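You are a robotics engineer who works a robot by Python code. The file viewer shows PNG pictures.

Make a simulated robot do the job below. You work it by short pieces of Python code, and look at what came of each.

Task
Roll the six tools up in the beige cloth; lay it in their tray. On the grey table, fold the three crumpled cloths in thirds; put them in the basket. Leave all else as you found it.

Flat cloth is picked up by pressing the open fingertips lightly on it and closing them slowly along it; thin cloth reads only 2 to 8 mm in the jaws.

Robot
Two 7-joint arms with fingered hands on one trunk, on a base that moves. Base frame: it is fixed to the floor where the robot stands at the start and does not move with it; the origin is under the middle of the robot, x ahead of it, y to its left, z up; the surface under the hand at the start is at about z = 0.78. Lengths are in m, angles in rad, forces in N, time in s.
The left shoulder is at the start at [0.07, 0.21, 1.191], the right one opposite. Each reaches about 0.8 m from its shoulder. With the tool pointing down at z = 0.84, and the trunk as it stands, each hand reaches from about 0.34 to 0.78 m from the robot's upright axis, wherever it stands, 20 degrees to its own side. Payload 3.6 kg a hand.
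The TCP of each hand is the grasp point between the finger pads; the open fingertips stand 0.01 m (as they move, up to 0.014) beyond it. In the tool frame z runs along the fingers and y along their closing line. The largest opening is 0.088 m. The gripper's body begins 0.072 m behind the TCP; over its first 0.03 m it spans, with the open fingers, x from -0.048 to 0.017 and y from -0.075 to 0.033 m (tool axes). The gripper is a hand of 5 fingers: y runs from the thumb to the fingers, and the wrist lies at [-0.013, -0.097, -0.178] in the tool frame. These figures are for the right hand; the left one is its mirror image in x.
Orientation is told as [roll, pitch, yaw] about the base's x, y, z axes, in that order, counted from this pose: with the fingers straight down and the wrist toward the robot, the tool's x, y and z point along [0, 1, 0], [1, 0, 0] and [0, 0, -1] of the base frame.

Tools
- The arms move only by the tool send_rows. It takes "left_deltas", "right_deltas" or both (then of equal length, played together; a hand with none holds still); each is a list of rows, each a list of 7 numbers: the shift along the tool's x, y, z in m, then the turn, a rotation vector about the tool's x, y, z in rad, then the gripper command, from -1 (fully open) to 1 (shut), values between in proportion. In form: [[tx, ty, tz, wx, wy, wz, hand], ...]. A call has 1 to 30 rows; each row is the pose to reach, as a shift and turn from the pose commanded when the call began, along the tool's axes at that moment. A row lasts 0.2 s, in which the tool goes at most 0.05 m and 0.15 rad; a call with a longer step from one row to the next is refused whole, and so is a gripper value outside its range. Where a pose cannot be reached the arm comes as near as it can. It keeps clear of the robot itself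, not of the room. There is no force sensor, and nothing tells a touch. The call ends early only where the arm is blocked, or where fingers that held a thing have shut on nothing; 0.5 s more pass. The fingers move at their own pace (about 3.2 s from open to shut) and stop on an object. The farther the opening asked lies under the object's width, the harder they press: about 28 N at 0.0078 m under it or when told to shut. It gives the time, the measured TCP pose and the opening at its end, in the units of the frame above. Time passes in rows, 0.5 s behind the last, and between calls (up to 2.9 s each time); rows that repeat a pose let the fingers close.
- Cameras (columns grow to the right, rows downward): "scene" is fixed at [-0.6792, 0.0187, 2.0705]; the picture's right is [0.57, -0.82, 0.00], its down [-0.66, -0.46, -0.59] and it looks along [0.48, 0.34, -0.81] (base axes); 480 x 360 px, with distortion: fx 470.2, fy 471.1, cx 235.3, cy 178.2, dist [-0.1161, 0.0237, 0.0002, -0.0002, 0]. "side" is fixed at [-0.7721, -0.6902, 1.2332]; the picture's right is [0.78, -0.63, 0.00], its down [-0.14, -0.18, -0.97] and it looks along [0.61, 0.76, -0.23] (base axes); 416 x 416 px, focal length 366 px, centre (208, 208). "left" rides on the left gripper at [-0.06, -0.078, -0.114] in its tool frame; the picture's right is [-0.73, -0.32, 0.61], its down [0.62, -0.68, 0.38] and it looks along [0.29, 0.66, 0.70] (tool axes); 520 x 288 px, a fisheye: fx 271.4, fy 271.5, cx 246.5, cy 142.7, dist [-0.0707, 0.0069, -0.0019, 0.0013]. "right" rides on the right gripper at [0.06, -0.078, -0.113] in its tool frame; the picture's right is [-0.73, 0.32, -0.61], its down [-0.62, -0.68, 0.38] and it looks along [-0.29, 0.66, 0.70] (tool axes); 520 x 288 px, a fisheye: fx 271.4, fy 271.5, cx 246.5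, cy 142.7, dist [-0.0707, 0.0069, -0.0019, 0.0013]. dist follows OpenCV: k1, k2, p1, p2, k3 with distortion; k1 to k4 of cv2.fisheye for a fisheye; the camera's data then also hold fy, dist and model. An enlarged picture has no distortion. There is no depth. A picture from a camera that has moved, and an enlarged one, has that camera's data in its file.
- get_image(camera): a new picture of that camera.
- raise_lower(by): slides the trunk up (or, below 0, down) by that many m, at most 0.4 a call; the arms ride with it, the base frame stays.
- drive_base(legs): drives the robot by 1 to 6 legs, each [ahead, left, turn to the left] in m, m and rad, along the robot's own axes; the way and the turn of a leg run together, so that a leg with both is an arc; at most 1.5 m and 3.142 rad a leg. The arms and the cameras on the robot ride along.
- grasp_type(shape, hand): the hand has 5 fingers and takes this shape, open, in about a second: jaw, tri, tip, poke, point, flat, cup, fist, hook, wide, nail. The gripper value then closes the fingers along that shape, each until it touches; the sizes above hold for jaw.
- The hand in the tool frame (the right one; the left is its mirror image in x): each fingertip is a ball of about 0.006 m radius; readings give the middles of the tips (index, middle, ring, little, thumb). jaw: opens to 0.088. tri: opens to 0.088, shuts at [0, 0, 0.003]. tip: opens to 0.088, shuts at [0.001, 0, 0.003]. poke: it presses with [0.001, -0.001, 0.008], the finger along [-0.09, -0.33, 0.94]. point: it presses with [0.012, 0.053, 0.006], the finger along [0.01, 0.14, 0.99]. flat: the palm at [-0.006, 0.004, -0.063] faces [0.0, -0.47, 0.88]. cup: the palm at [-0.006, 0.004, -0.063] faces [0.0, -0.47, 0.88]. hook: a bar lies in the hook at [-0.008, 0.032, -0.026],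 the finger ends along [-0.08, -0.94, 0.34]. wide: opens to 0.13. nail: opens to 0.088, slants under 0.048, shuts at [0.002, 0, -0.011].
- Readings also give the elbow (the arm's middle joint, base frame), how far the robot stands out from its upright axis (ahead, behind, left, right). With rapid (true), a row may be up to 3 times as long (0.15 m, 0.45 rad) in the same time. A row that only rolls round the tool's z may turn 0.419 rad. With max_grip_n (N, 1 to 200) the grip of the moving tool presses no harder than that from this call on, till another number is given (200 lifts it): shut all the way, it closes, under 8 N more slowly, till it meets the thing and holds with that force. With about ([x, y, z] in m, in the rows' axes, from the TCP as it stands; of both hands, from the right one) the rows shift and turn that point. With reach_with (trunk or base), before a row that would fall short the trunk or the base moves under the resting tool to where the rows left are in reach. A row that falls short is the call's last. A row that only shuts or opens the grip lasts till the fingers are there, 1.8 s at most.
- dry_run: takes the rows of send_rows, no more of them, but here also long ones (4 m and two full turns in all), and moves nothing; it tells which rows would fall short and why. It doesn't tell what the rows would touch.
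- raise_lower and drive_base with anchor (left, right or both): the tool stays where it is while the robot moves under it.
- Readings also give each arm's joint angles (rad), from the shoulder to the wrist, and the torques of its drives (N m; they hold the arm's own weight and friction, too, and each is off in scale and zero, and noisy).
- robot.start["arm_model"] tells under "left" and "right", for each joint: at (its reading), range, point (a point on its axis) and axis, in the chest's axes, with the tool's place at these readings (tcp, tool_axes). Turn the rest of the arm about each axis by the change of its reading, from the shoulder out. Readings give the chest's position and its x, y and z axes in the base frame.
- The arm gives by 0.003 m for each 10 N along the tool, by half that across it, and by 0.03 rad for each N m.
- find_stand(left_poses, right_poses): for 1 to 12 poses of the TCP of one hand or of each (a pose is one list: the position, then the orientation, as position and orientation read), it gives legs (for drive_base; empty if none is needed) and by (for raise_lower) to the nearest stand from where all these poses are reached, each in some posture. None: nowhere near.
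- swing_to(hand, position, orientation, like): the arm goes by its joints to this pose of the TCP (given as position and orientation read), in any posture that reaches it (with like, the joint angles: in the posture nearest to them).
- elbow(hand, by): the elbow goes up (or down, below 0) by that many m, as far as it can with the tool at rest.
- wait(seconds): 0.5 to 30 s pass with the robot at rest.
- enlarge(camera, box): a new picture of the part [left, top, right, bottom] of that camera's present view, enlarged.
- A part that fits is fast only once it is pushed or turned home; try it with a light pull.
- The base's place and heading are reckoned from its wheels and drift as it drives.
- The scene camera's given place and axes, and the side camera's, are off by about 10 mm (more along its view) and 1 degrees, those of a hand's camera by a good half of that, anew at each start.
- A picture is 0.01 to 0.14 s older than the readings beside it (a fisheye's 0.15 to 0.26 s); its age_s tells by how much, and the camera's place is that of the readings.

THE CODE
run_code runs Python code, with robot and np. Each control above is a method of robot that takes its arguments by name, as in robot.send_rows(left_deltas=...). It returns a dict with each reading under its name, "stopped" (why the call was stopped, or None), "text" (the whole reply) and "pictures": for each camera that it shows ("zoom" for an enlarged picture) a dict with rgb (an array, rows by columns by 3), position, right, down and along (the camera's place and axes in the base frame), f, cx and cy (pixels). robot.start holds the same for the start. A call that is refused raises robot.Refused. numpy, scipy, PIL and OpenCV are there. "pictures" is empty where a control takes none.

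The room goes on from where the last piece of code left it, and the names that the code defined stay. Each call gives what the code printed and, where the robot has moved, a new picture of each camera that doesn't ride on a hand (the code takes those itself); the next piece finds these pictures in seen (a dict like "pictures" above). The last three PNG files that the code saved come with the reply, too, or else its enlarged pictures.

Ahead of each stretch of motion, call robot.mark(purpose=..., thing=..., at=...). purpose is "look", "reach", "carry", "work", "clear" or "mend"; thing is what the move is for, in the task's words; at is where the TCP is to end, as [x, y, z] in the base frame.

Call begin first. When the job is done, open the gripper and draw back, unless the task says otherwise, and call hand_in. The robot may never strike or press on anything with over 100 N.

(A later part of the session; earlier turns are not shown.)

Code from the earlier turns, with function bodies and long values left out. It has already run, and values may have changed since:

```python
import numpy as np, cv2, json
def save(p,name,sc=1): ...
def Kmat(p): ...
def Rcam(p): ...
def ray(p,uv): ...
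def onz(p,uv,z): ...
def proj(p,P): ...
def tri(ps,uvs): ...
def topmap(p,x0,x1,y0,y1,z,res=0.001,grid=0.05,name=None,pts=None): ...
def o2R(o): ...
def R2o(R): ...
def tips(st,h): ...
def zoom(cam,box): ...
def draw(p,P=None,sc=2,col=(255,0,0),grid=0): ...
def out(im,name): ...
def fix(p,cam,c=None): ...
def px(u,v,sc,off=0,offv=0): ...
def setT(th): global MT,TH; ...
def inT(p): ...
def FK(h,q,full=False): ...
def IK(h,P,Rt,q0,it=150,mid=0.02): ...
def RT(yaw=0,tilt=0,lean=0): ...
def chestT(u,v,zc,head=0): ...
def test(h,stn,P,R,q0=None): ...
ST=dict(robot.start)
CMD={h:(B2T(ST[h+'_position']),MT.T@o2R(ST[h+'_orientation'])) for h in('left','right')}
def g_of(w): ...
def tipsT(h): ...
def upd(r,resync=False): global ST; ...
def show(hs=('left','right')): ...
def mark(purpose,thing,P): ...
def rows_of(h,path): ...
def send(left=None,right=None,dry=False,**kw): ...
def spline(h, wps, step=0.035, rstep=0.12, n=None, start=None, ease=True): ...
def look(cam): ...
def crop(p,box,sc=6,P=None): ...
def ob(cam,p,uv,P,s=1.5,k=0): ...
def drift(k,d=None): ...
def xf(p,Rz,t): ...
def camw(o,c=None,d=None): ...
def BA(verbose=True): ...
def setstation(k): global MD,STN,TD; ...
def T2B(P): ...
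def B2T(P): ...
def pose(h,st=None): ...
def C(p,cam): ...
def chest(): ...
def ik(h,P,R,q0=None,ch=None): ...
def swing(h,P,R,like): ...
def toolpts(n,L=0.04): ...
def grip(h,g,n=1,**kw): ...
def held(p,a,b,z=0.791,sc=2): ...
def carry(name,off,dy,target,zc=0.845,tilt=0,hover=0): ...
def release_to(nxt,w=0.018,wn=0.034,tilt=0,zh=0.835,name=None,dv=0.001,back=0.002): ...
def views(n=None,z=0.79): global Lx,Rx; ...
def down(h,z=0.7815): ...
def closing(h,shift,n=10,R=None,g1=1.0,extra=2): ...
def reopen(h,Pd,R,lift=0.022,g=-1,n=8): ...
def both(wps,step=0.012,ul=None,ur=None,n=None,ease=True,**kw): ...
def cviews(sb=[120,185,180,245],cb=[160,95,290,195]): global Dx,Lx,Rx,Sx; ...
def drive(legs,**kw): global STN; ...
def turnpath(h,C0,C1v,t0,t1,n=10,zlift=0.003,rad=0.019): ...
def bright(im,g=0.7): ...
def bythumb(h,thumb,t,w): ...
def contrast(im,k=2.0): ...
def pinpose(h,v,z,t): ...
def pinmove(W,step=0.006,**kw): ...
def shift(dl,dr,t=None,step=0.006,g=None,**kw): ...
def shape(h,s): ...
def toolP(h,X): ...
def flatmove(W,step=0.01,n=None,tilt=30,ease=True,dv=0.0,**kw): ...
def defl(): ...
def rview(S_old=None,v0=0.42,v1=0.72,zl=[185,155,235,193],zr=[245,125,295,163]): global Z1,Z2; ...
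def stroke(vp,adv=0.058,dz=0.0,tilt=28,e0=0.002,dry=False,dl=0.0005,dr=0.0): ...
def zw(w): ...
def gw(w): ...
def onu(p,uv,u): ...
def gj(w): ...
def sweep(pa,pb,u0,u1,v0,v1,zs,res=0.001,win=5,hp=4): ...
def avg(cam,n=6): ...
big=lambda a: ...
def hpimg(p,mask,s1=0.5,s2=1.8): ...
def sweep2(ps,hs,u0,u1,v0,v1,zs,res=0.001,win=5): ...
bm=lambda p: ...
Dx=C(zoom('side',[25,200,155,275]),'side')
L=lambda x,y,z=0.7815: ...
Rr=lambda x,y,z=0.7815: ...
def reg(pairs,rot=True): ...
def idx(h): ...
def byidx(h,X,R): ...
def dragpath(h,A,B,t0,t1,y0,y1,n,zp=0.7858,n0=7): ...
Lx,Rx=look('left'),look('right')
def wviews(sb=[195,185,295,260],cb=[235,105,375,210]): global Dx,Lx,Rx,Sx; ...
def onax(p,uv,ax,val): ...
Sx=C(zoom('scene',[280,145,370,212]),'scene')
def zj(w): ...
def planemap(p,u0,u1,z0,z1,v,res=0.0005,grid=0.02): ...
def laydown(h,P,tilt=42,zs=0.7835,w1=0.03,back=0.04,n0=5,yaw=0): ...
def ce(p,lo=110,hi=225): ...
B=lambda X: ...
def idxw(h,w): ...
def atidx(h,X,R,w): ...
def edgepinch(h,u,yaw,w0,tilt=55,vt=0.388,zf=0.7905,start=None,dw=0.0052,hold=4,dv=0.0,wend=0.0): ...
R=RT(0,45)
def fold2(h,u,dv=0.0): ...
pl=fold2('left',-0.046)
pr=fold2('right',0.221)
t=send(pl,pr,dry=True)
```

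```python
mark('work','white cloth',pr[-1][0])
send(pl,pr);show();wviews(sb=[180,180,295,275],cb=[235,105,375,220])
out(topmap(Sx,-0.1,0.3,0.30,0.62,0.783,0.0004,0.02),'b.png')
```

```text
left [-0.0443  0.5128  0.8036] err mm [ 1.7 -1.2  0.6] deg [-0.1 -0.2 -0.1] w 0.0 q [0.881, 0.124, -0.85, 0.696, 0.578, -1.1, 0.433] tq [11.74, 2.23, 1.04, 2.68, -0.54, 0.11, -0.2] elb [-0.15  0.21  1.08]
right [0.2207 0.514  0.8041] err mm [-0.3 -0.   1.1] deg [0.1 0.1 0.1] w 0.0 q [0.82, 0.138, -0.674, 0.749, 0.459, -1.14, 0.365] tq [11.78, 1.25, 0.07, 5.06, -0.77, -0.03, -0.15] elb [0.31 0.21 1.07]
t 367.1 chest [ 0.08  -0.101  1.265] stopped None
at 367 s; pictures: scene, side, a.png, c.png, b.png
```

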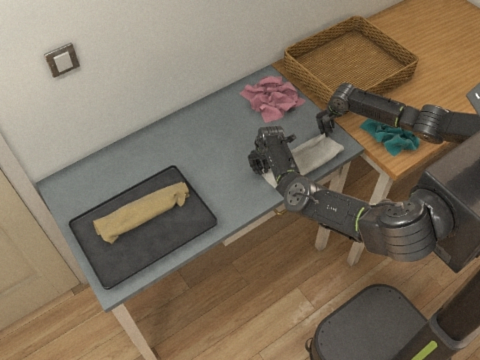

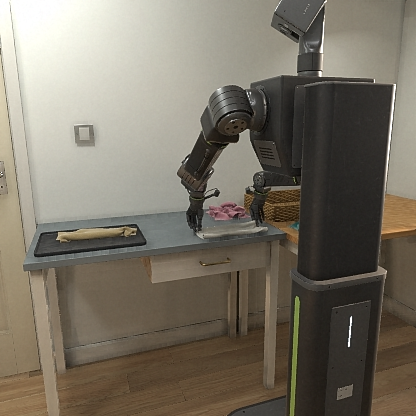

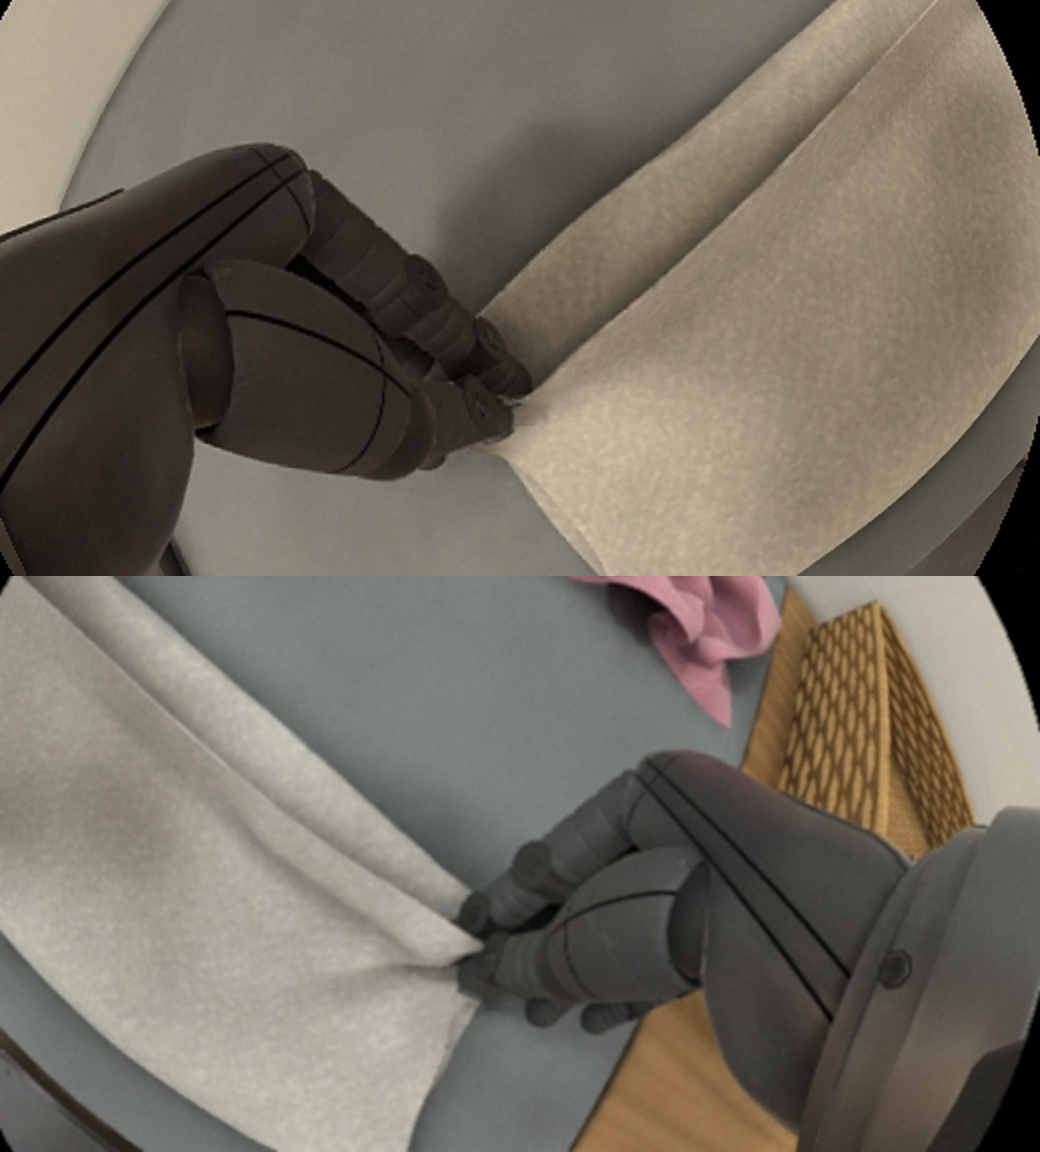

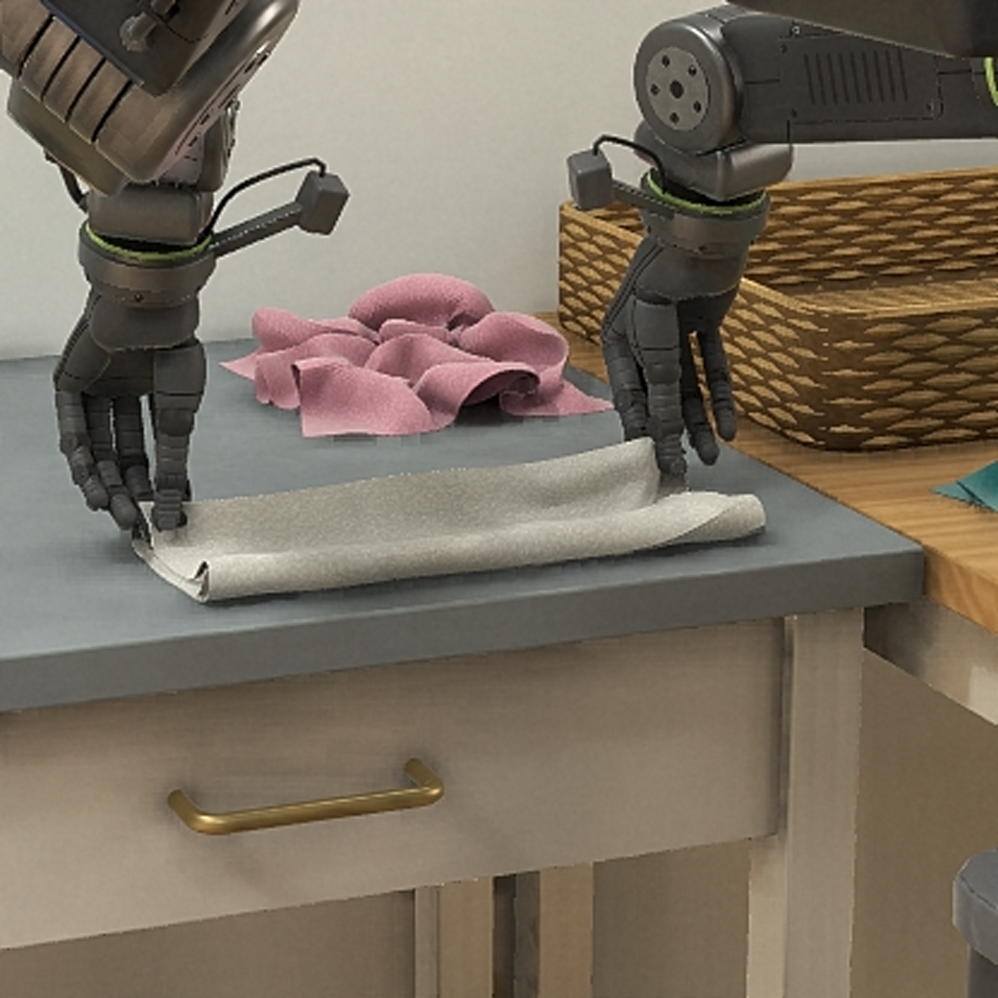

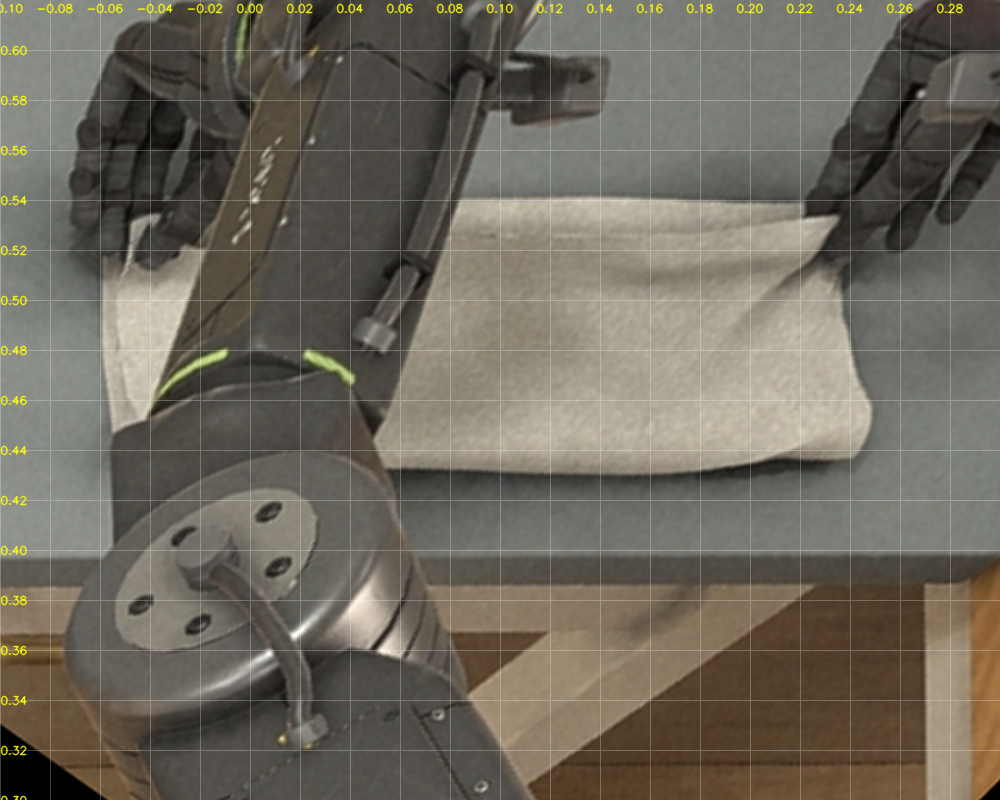

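```python
def release2(h,w1=0.034):
    P,R=CMD[h];p=[]
    for w in np.arange(0.0057,w1+1e-6,0.0057):
        wl=max(w-0.003,0)
        p.append((P+np.array([0,0.25*wl,0.002+0.2*wl]),R,gj(w)))
    return p
pl,pr=[release2(h) for h in('left','right')]
pl+=spline('left',[(pl[-1][0]+[0,0.006,0.018],RT(0,-16),gj(0.046)),((-0.04,0.512,0.86),RT(0,0),gj(0.066))],start=pl[-1],n=7)
pr+=spline('right',[(pr[-1][0]+[0,0.006,0.018],RT(0,-16),gj(0.046)),((0.215,0.512,0.86),RT(0,0),gj(0.066))],start=pr[-1],n=7)
print(send(pl,pr,dry=True)[:60])
mark('clear','white cloth',pr[-1][0])
send(pl,pr);show();wviews(sb=[180,180,295,275],cb=[235,105,375,220])
out(topmap(Sx,-0.1,0.3,0.30,0.62,0.783,0.0004,0.02),'b.png')
```

```text
every row is in reach
left fingertips at the last pose, as n
left [-0.039   0.5103  0.8607] err mm [ 1.  -1.7  0.7] deg [-0.4  0.1 -0.1] w 0.0673 q [0.714, 0.356, -0.892, 1.33, 0.312, -1.112, 0.764] tq [9.66, 1.83, 2.38, 4.12, -0.17, 0.28, -0.06] elb [-0.22  0.17  1.05]
right [0.2162 0.5114 0.8615] err mm [ 1.2 -0.6  1.5] deg [-0.1  0.  -0.1] w 0.0648 q [0.604, 0.316, -0.674, 1.358, 0.236, -1.136, 0.609] tq [9.43, 0.85, 1.51, 7.13, -0.24, 0.24, -0.04] elb [0.37 0.15 1.03]
t 370.2 chest [ 0.08  -0.101  1.264] stopped None
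at 370 s; pictures: scene, side, a.png, c.png, b.png
```

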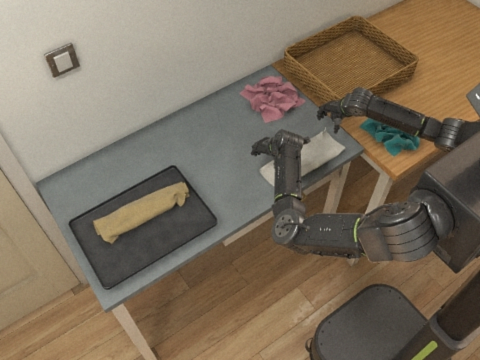

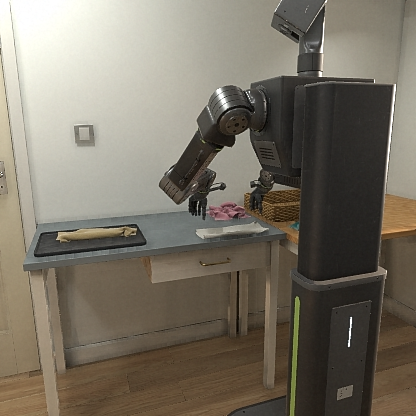

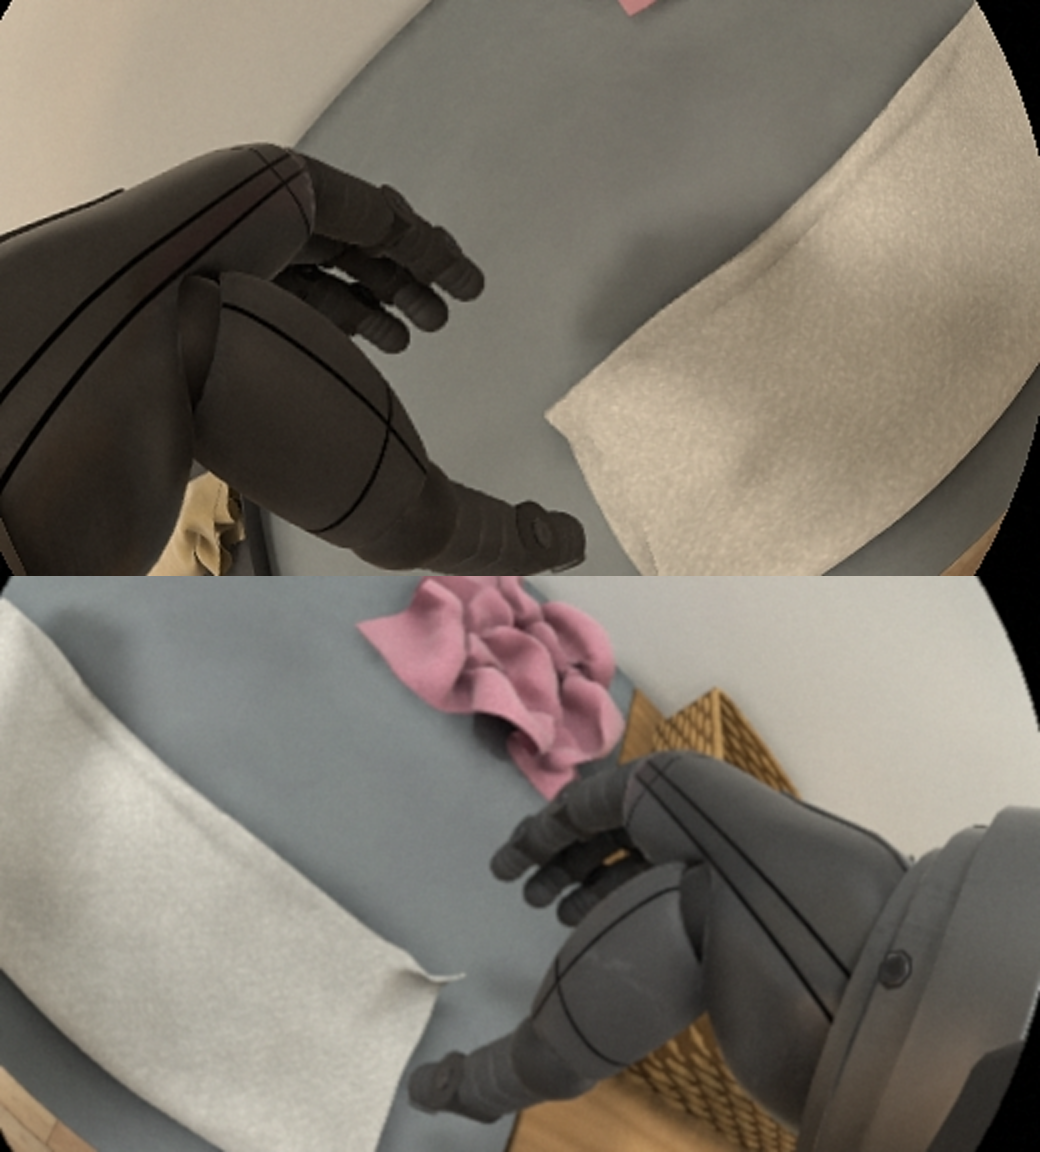

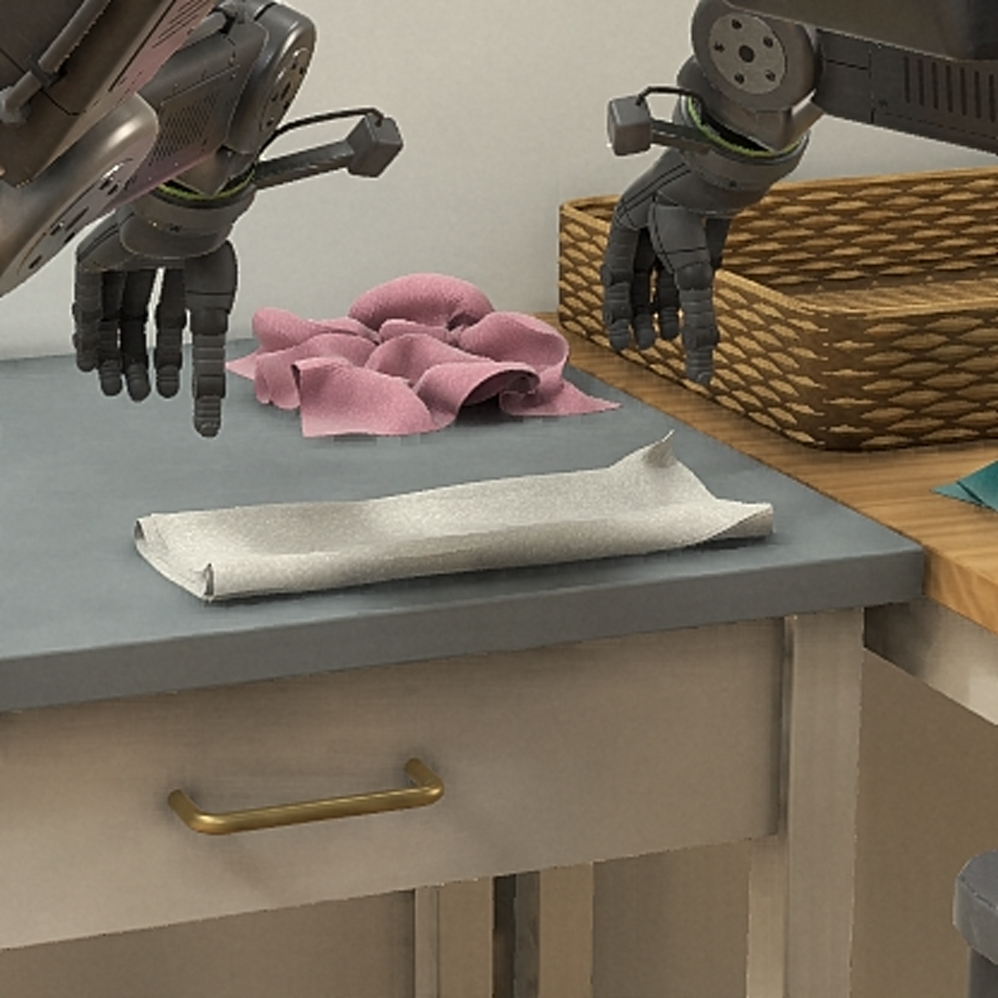

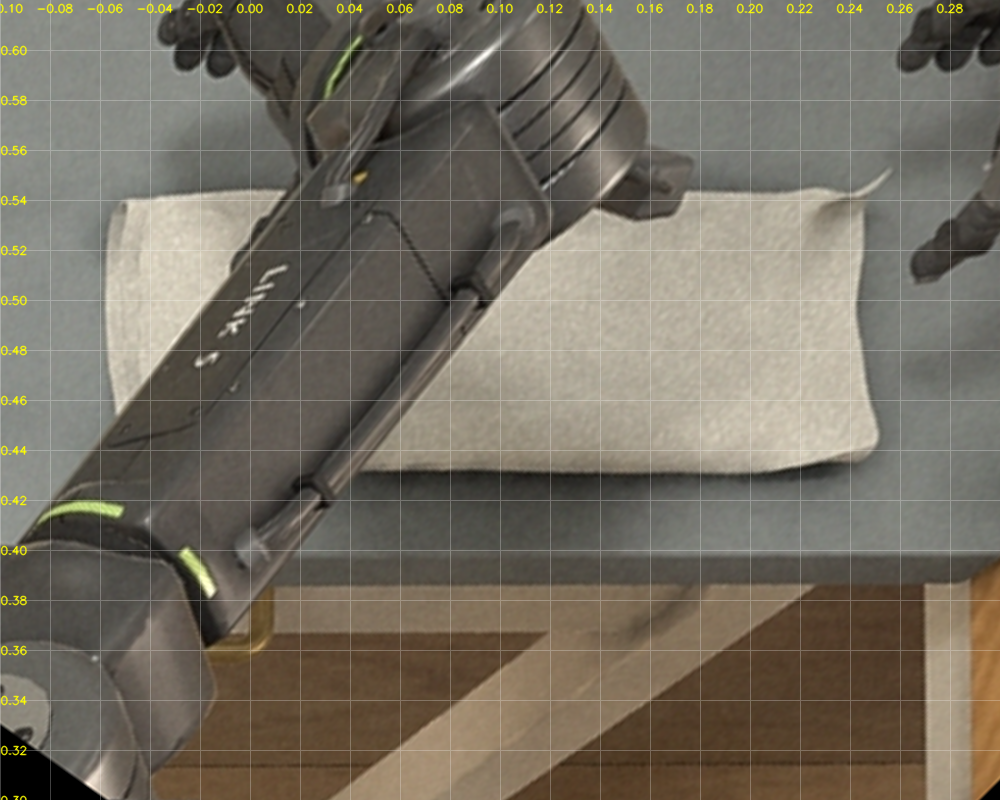

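```python
a=C(zoom('side',[238,215,275,245]),'side');b=C(zoom('side',[190,220,222,246]),'side');c=C(zoom('right',[170,160,260,250]),'right')
out(draw(a,None,2),'a.png');out(draw(b,None,2),'b.png');out(draw(c,None,1.8),'c.png')
print(tri([Rx,Dx],[px(465,976-576,2),px(672,433,2.4)]))
```

```text
(array([0.23515159, 0.53447485, 0.81067593]), [0.0003, 0.0003])
at 370 s; pictures: a.png, b.png, c.png
```

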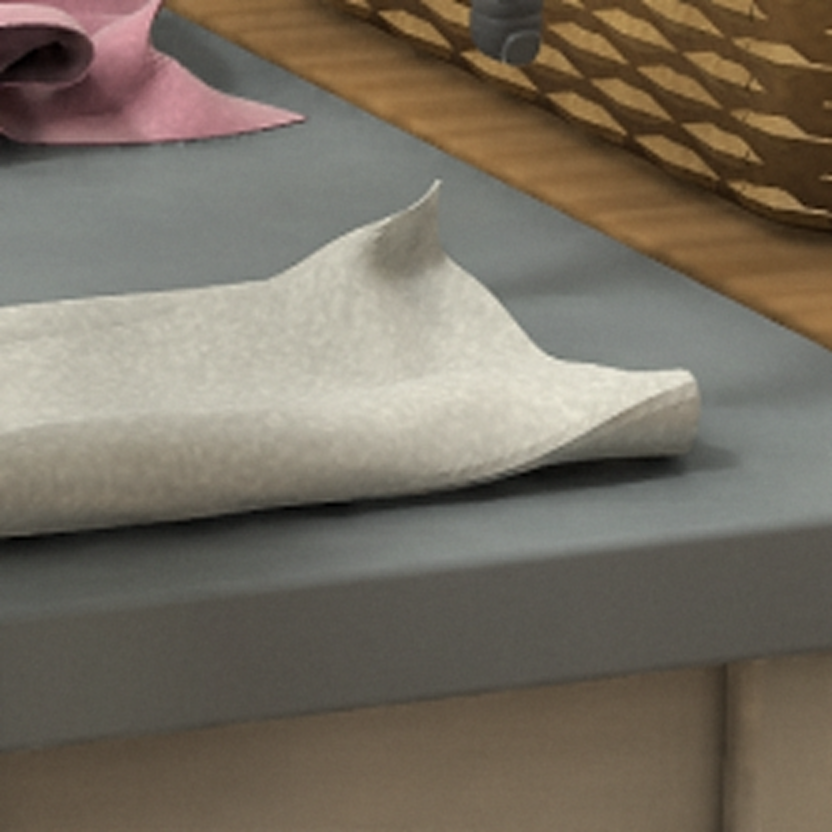

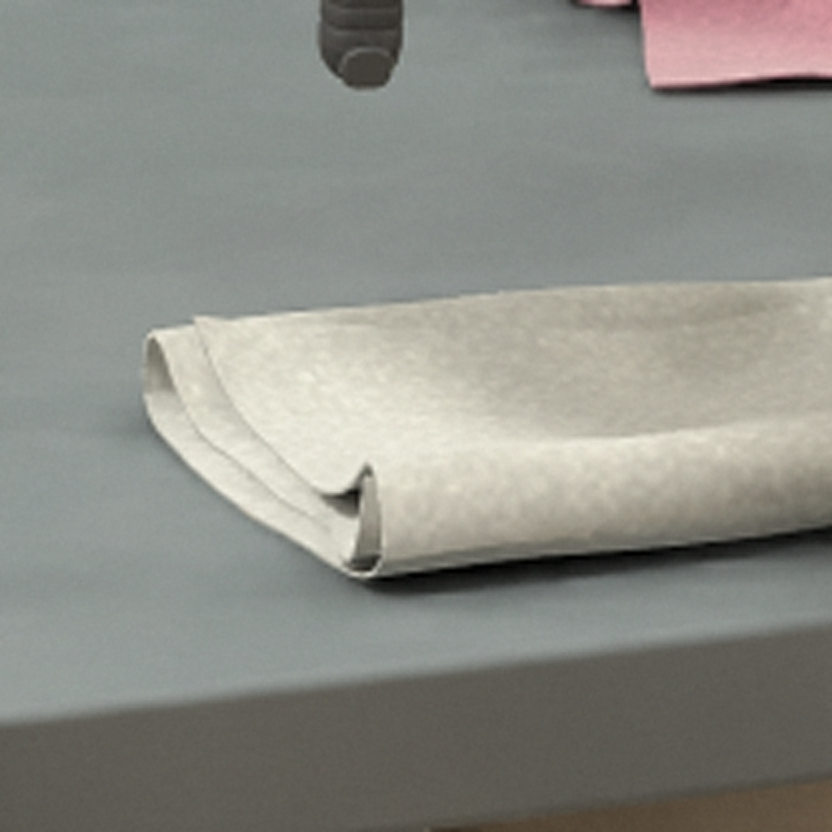

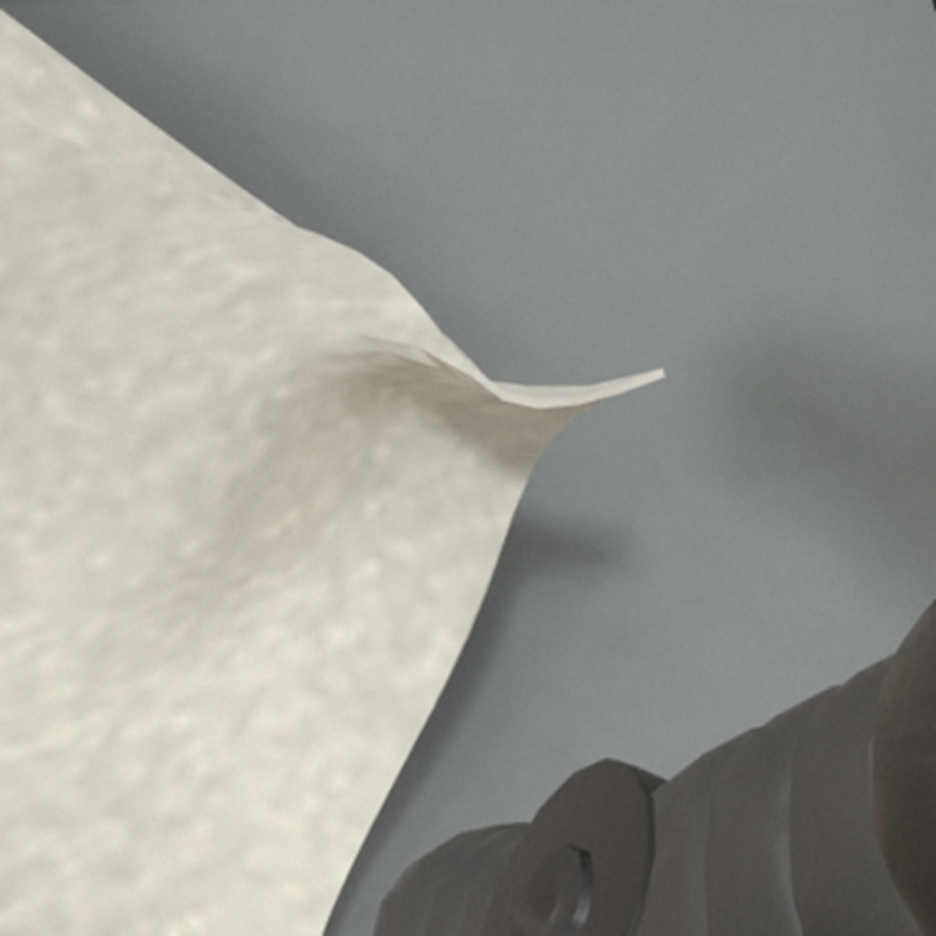

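```python
print({k:v for k,v in ST.items() if 'out' in k or 'robot' in k})
B=C(zoom('scene',[275,5,430,125]),'scene');out(draw(B,None,3),'a.png')
D=C(zoom('side',[140,150,416,416]),'side');out(draw(D,None,2.4),'b.png')
S0=look('scene');out(draw(S0,None,3),'c.png')
```

```text
{'robot x, y, heading': [0.0464, -0.1247, 1.24], 'stands out': [0.68, 0.27, 0.38, 0.36], "left joints allow a turn about the tool's z of": [1.396, -0.524], "right joints allow a turn about the tool's z of": [0.524, -1.396], 'left hand out of reach, approached as far as the arm can': 'row 11 (row 11: the arm is stretched; short by 0.011 m and 0.035 rad)'}
at 370 s; pictures: a.png, b.png, c.png
```

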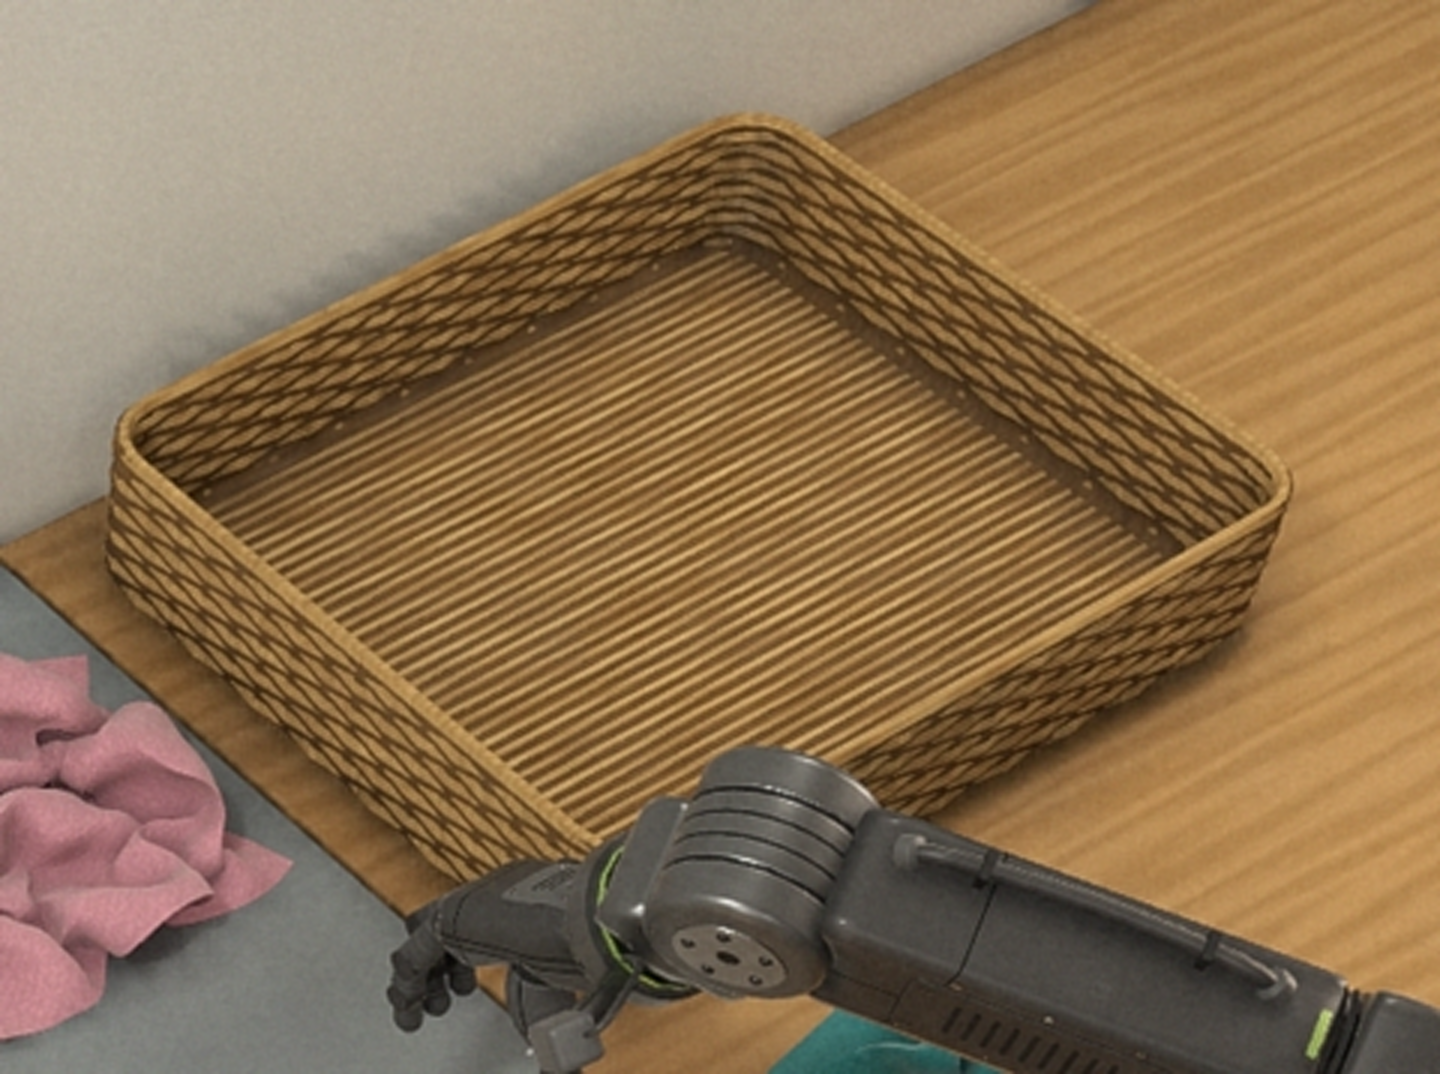

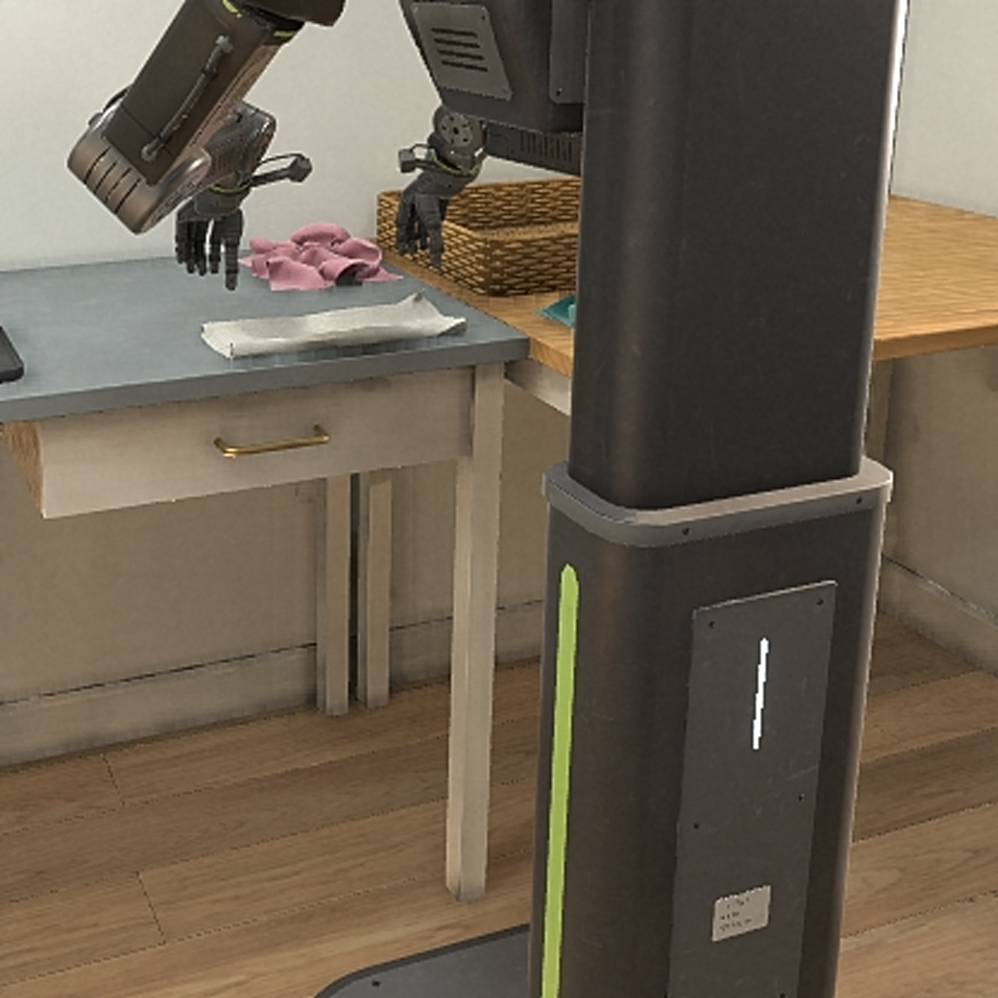

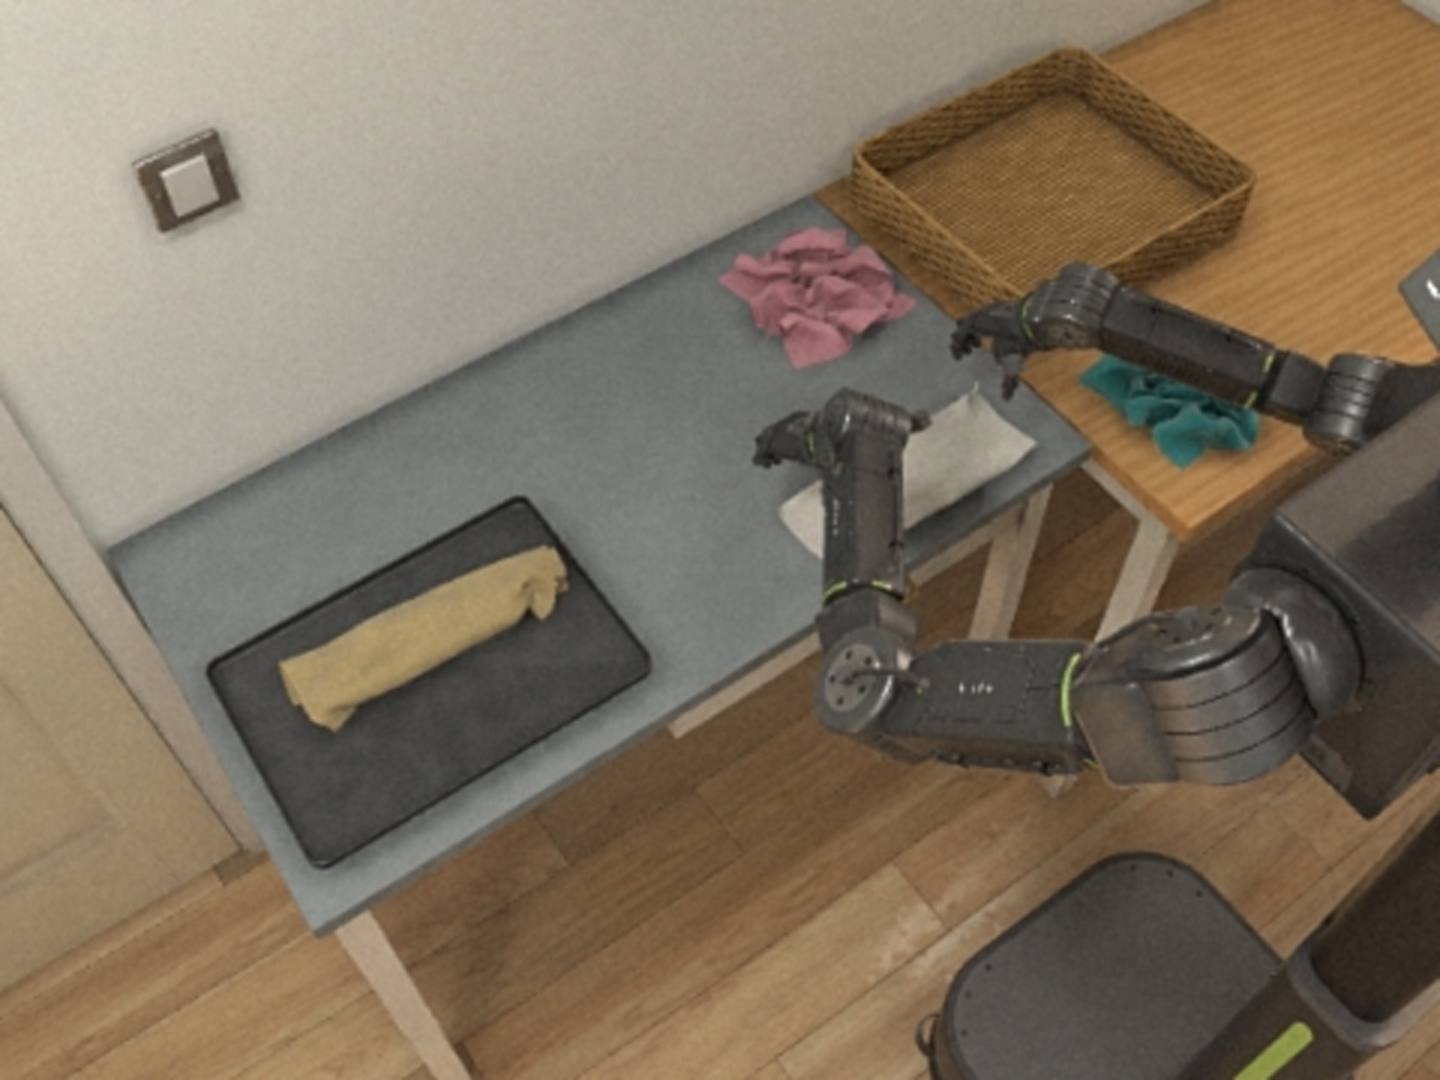

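```python
for z in (0.786,):
    for uv in [(730,242),(783,266),(900,351),(1152,531),(655,266),(468,360),(207,492)]:
        print('floor',uv,np.ravel(onz(B,px(*uv,3),z)).round(3))
for uv in [(110,580),(250,715),(455,880),(1245,635),(1100,715),(940,810)]:
    print('foot',uv,np.ravel(onz(B,px(*uv,3),0.7805)).round(3))
for z in (0.86,0.87,0.88):
    print(z,[np.ravel(onz(B,px(*uv,3),z))[:2].round(3).tolist() for uv in [(160,482),(560,820),(1240,520),(900,715),(1250,440),(830,160),(690,135),(170,388)]])
# rim from the side camera: left wall rim
for uv in [(570,208),(700,265),(810,305)]:
    print([np.ravel(onax(Dx,px(*uv,2.4),0,u)).round(3).tolist() for u in (0.35,0.36,0.37)])
print('leg foot',onz(S0,px(1058,797,3),0.0), onz(S0,px(1045,785,3),0.0))
for z in (0.15,0.2,0.25):
    print(z,[np.ravel(onz(S0,px(*uv,3),z))[:2].round(3).tolist() for uv in [(1100,862),(1140,853),(1190,868),(1275,955),(975,950),(945,1000)]])
print('base',B2T(np.r_[ST['robot x, y, heading'][:2],0]))
```

```text
floor (730, 242) [0.739 0.905 0.786]
floor (783, 266) [0.747 0.875 0.786]
floor (900, 351) [0.747 0.793 0.786]
floor (1152, 531) [0.748 0.63  0.786]
floor (655, 266) [0.695 0.913 0.786]
floor (468, 360) [0.572 0.912 0.786]
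floor (207, 492) [0.407 0.911 0.786]
foot (110, 580) [0.336 0.894 0.78 ]
foot (250, 715) [0.331 0.785 0.78 ]
foot (455, 880) [0.338 0.651 0.78 ]
foot (1245, 635) [0.736 0.558 0.78 ]
foot (1100, 715) [0.643 0.56  0.78 ]
foot (940, 810) [0.541 0.558 0.78 ]
0.86 [[0.334, 0.864], [0.336, 0.599], [0.705, 0.563], [0.495, 0.561], [0.749, 0.598], [0.741, 0.858], [0.7, 0.912], [0.379, 0.912]]
0.87 [[0.326, 0.855], [0.328, 0.592], [0.693, 0.557], [0.486, 0.555], [0.737, 0.591], [0.729, 0.849], [0.689, 0.903], [0.37, 0.903]]
0.88 [[0.318, 0.846], [0.32, 0.585], [0.682, 0.55], [0.476, 0.549], [0.726, 0.585], [0.718, 0.84], [0.678, 0.894], [0.362, 0.894]]
[[0.35, 0.912, 0.854], [0.36, 0.934, 0.849], [0.37, 0.955, 0.844]]
[[0.35, 0.731, 0.852], [0.36, 0.751, 0.848], [0.37, 0.77, 0.843]]
[[0.35, 0.6, 0.856], [0.36, 0.618, 0.851], [0.37, 0.636, 0.846]]
leg foot [0.3315689  0.27948768 0.        ] [0.32879596 0.30734917 0.        ]
0.15 [[0.241, 0.132], [0.298, 0.108], [0.341, 0.048], [0.346, -0.116], [0.01, 0.139], [-0.069, 0.109]]
0.2 [[0.218, 0.123], [0.274, 0.1], [0.315, 0.041], [0.32, -0.119], [-0.007, 0.13], [-0.084, 0.1]]
0.25 [[0.195, 0.114], [0.249, 0.091], [0.29, 0.035], [0.295, -0.121], [-0.024, 0.121], [-0.098, 0.092]]
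base [ 0.07818771 -0.10572108  0.        ]
at 370 s; pictures: none, as the robot has not moved
```

```python
for stn in [(0.542,-0.01,1.265),(0.542,-0.01,1.19),(0.542,-0.01,1.12),(0.56,0.01,1.265),(0.64,0.10,1.265)]:
    print(stn)
    for (v,z,t) in [(0.865,0.90,50),(0.865,0.90,40),(0.83,0.84,35),(0.795,0.80,30),(0.795,0.80,20)]:
        print('  ',(v,z,t),[test(h,stn,(u,v,z),RT(0,t))[:3] for h,u in(('left',0.542-0.115),('right',0.542+0.115))])
```

```text
(0.542, -0.01, 1.265)
   (0.865, 0.9, 50) [(array([ 1.08, -0.  , -0.92,  0.18,  1.31,  0.37, -0.45]), np.float64(0.107), np.float64(0.04)), (array([ 1.01,  0.06, -0.77,  0.38,  1.43,  0.33, -0.75]), np.float64(0.112), np.float64(0.04))]
   (0.865, 0.9, 40) [(array([ 1.09, -0.03, -0.59,  0.15,  1.33,  0.21, -0.77]), np.float64(0.1), np.float64(0.05)), (array([ 1.06, -0.02, -0.54,  0.23,  1.48,  0.2 , -0.99]), np.float64(0.101), np.float64(0.05))]
   (0.83, 0.84, 35) [(array([ 0.96, -0.01, -0.43,  0.27,  1.47,  0.18, -1.07]), np.float64(0.097), np.float64(0.05)), (array([ 0.95, -0.02, -0.4 ,  0.27,  1.45,  0.18, -1.1 ]), np.float64(0.097), np.float64(0.05))]
   (0.795, 0.8, 30) [(array([ 0.97, -0.06, -0.5 ,  0.11,  1.35,  0.18, -0.87]), np.float64(0.08), np.float64(0.03)), (array([ 0.91, -0.06, -0.34,  0.22,  1.47,  0.16, -1.16]), np.float64(0.077), np.float64(0.02))]
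   (0.795, 0.8, 20) [(array([ 1.02, -0.18,  1.33,  0.15, -1.69, -0.04,  0.37]), np.float64(0.076), np.float64(0.04)), (array([ 1.04, -0.22,  0.46,  0.1 , -0.33, -0.05, -0.11]), np.float64(0.116), np.float64(0.2))]
(0.542, -0.01, 1.19)
   (0.865, 0.9, 50) [(array([ 1.17, -0.02, -0.82,  0.16,  1.32,  0.31, -0.55]), np.float64(0.078), np.float64(0.04)), (array([ 1.16, -0.03, -0.8 ,  0.16,  1.31,  0.31, -0.57]), np.float64(0.078), np.float64(0.04))]
   (0.865, 0.9, 40) [(array([ 1.12, -0.1 , -0.05,  0.22,  1.49,  0.12, -1.46]), np.float64(0.061), np.float64(0.02)), (array([ 1.12, -0.11,  0.02,  0.23,  1.46,  0.12, -1.5 ]), np.float64(0.063), np.float64(0.02))]
   (0.83, 0.84, 35) [(array([ 1.16, -0.25,  1.47,  0.25, -1.47,  0.1 ,  0.01]), np.float64(0.052), np.float64(0.03)), (array([ 1.16, -0.26,  1.49,  0.26, -1.45,  0.1 , -0.03]), np.float64(0.053), np.float64(0.03))]
   (0.795, 0.8, 30) [(array([ 1.03, -0.13,  0.28,  0.14, -1.79, -0.1 ,  1.49]), np.float64(0.039), np.float64(0.01)), (array([ 1.03, -0.14,  0.28,  0.15, -1.78, -0.11,  1.48]), np.float64(0.039), np.float64(0.01))]
   (0.795, 0.8, 20) [(array([ 1.21, -0.09, -2.52,  0.15,  1.38, -0.16,  1.28]), np.float64(0.043), np.float64(0.13)), (array([ 1.22, -0.09, -2.52,  0.16,  1.32, -0.16,  1.35]), np.float64(0.044), np.float64(0.14))]
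(0.542, -0.01, 1.12)
   (0.865, 0.9, 50) [(array([ 1.3 , -0.27,  1.42,  0.28, -1.44,  0.2 ,  0.03]), np.float64(0.05), np.float64(0.03)), (array([ 1.31, -0.21,  1.54,  0.15, -1.28,  0.23, -0.26]), np.float64(0.048), np.float64(0.03))]
   (0.865, 0.9, 40) [(array([ 1.26, -0.24,  1.05,  0.26, -1.64, -0.04,  0.57]), np.float64(0.041), np.float64(0.02)), (array([ 1.25, -0.25,  1.04,  0.28, -1.62, -0.04,  0.56]), np.float64(0.043), np.float64(0.02))]
   (0.83, 0.84, 35) [(array([ 1.17, -0.18,  0.58,  0.19, -1.35, -0.1 ,  0.76]), np.float64(0.025), np.float64(0.01)), (array([ 1.17, -0.19,  0.57,  0.2 , -1.38, -0.1 ,  0.79]), np.float64(0.025), np.float64(0.01))]
   (0.795, 0.8, 30) [(array([ 1.11, -0.13, -0.04,  0.2 , -0.76, -0.19,  0.79]), np.float64(0.008), np.float64(0.01)), (array([ 1.11, -0.14, -0.02,  0.2 , -0.8 , -0.19,  0.8 ]), np.float64(0.009), np.float64(0.01))]
   (0.795, 0.8, 20) [(array([ 1.38, -0.06, -2.52,  0.29,  1.73, -0.21,  1.03]), np.float64(0.031), np.float64(0.2)), (array([ 1.39, -0.06, -2.52,  0.3 ,  1.7 , -0.21,  1.06]), np.float64(0.032), np.float64(0.21))]
(0.56, 0.01, 1.265)
   (0.865, 0.9, 50) [(array([ 0.98,  0.07, -0.81,  0.38,  1.44,  0.33, -0.7 ]), np.float64(0.083), np.float64(0.02)), (array([ 1.05, -0.04, -0.85,  0.18,  1.29,  0.39, -0.52]), np.float64(0.09), np.float64(0.03))]
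   (0.865, 0.9, 40) [(array([ 1.03,  0.02, -0.55,  0.28,  1.47,  0.19, -0.94]), np.float64(0.081), np.float64(0.05)), (array([ 1.09, -0.06, -0.58,  0.14,  1.32,  0.24, -0.79]), np.float64(0.091), np.float64(0.06))]
   (0.83, 0.84, 35) [(array([ 0.97,  0.01, -0.6 ,  0.24,  1.49,  0.19, -0.92]), np.float64(0.075), np.float64(0.04)), (array([ 1.02, -0.06, -0.57,  0.13,  1.33,  0.24, -0.8 ]), np.float64(0.087), np.float64(0.06))]
   (0.795, 0.8, 30) [(array([ 0.9 , -0.02, -0.49,  0.22,  1.49,  0.16, -1.03]), np.float64(0.059), np.float64(0.02)), (array([ 1.03, -0.21,  1.77,  0.12, -1.34,  0.21, -0.43]), np.float64(0.064), np.float64(0.02))]
   (0.795, 0.8, 20) [(array([ 0.88, -0.22,  0.36,  0.39, -0.14, -0.19, -0.23]), np.float64(0.088), np.float64(0.14)), (array([ 0.96, -0.27,  1.14,  0.27, -1.66, -0.06,  0.51]), np.float64(0.063), np.float64(0.02))]
(0.64, 0.1, 1.265)
   (0.865, 0.9, 50) [(array([ 0.78,  0.08, -0.25,  0.45,  0.37,  0.31, -0.1 ]), np.float64(0.0), np.float64(0.0)), (array([ 1.01, -0.35,  1.56,  0.14, -1.15,  0.57, -0.46]), np.float64(0.034), np.float64(0.04))]
   (0.865, 0.9, 40) [(array([ 0.74,  0.06, -0.09,  0.63, -0.03, -0.03,  0.14]), np.float64(0.0), np.float64(0.0)), (array([ 0.91, -0.21, -0.46,  0.33, -1.57, -0.38,  1.91]), np.float64(0.024), np.float64(0.02))]
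   (0.83, 0.84, 35) [(array([ 0.65,  0.06, -0.09,  0.63, -0.02, -0.03,  0.12]), np.float64(0.0), np.float64(0.0)), (array([ 0.82, -0.21, -0.46,  0.33, -1.57, -0.38,  1.91]), np.float64(0.024), np.float64(0.02))]
   (0.795, 0.8, 30) [(array([ 0.55,  0.07, -0.11,  0.72, -0.06, -0.1 ,  0.2 ]), np.float64(0.0), np.float64(0.0)), (array([ 0.86, -0.27, -0.65,  0.11, -1.55, -0.4 ,  2.12]), np.float64(0.01), np.float64(0.0))]
   (0.795, 0.8, 20) [(array([ 0.66,  0.22, -0.55,  0.72,  0.02, -0.33,  0.57]), np.float64(0.0), np.float64(0.0)), (array([ 0.88, -0.29, -0.19,  0.16, -1.27, -0.32,  1.42]), np.float64(0.007), np.float64(0.0))]
at 370 s; pictures: none, as the robot has not moved
```

```python
print(robot.start.get('stands out'))
def dragw(h,A,B,t0,t1,w,n,zp=0.7858,n0=7,y0=0,y1=0,zh=0.825,th=None):
    R=RT(y0,t0);Rh=RT(y0,t0-8 if th is None else th)
    a=spline(h,[atidx(h,[A[0],A[1]+0.002,zh],Rh,w),atidx(h,[A[0],A[1],zp],R,w)],n=n0)
    ww=np.ones(n);ww[0]=ww[-1]=0.4;ww[1]=ww[-2]=0.8;f=np.cumsum(ww)/ww.sum();b=[]
    for x in f:
        b.append(atidx(h,np.r_[np.array(A)+(np.array(B)-A)*x,zp],RT(y0+(y1-y0)*x,t0+(t1-t0)*x),w))
    return a,b
al,bl=dragw('left',(-0.029,0.4535),(-0.029,0.4025),22,55,0.068,9,zp=0.7853,n0=8)
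ar,br=dragw('right',(0.217,0.4555),(0.217,0.4025),22,55,0.068,9,zp=0.7855,n0=8)
for p in al+bl: 
    th=p[0]+p[1]@np.array([0,-0.04,0.001]);print(p[0].round(3),th.round(3))
print(send(al+bl,ar+br,dry=True)[:60])
```

```text
[0.6, 0.27, 0.71, 0.27]
[-0.039  0.499  0.86 ] [-0.039  0.459  0.858]
[-0.038  0.474  0.856] [-0.038  0.434  0.853]
[-0.036  0.446  0.848] [-0.036  0.406  0.842]
[-0.035  0.426  0.836] [-0.035  0.387  0.828]
[-0.034  0.416  0.822] [-0.034  0.378  0.812]
[-0.034  0.416  0.803] [-0.034  0.378  0.79 ]
[-0.034  0.415  0.783] [-0.034  0.378  0.768]
[-0.034  0.415  0.773] [-0.034  0.379  0.757]
[-0.034  0.413  0.772] [-0.034  0.377  0.755]
[-0.034  0.408  0.77 ] [-0.034  0.373  0.75 ]
[-0.034  0.403  0.767] [-0.034  0.369  0.745]
[-0.034  0.397  0.764] [-0.034  0.366  0.74 ]
[-0.034  0.392  0.761] [-0.034  0.363  0.735]
[-0.034  0.387  0.759] [-0.034  0.36   0.73 ]
[-0.034  0.383  0.757] [-0.034  0.357  0.726]
[-0.034  0.379  0.755] [-0.034  0.356  0.722]
[-0.034  0.377  0.754] [-0.034  0.355  0.721]
every row is in reach
left fingertips at the last pose, as n
at 370 s; pictures: scene, side
```

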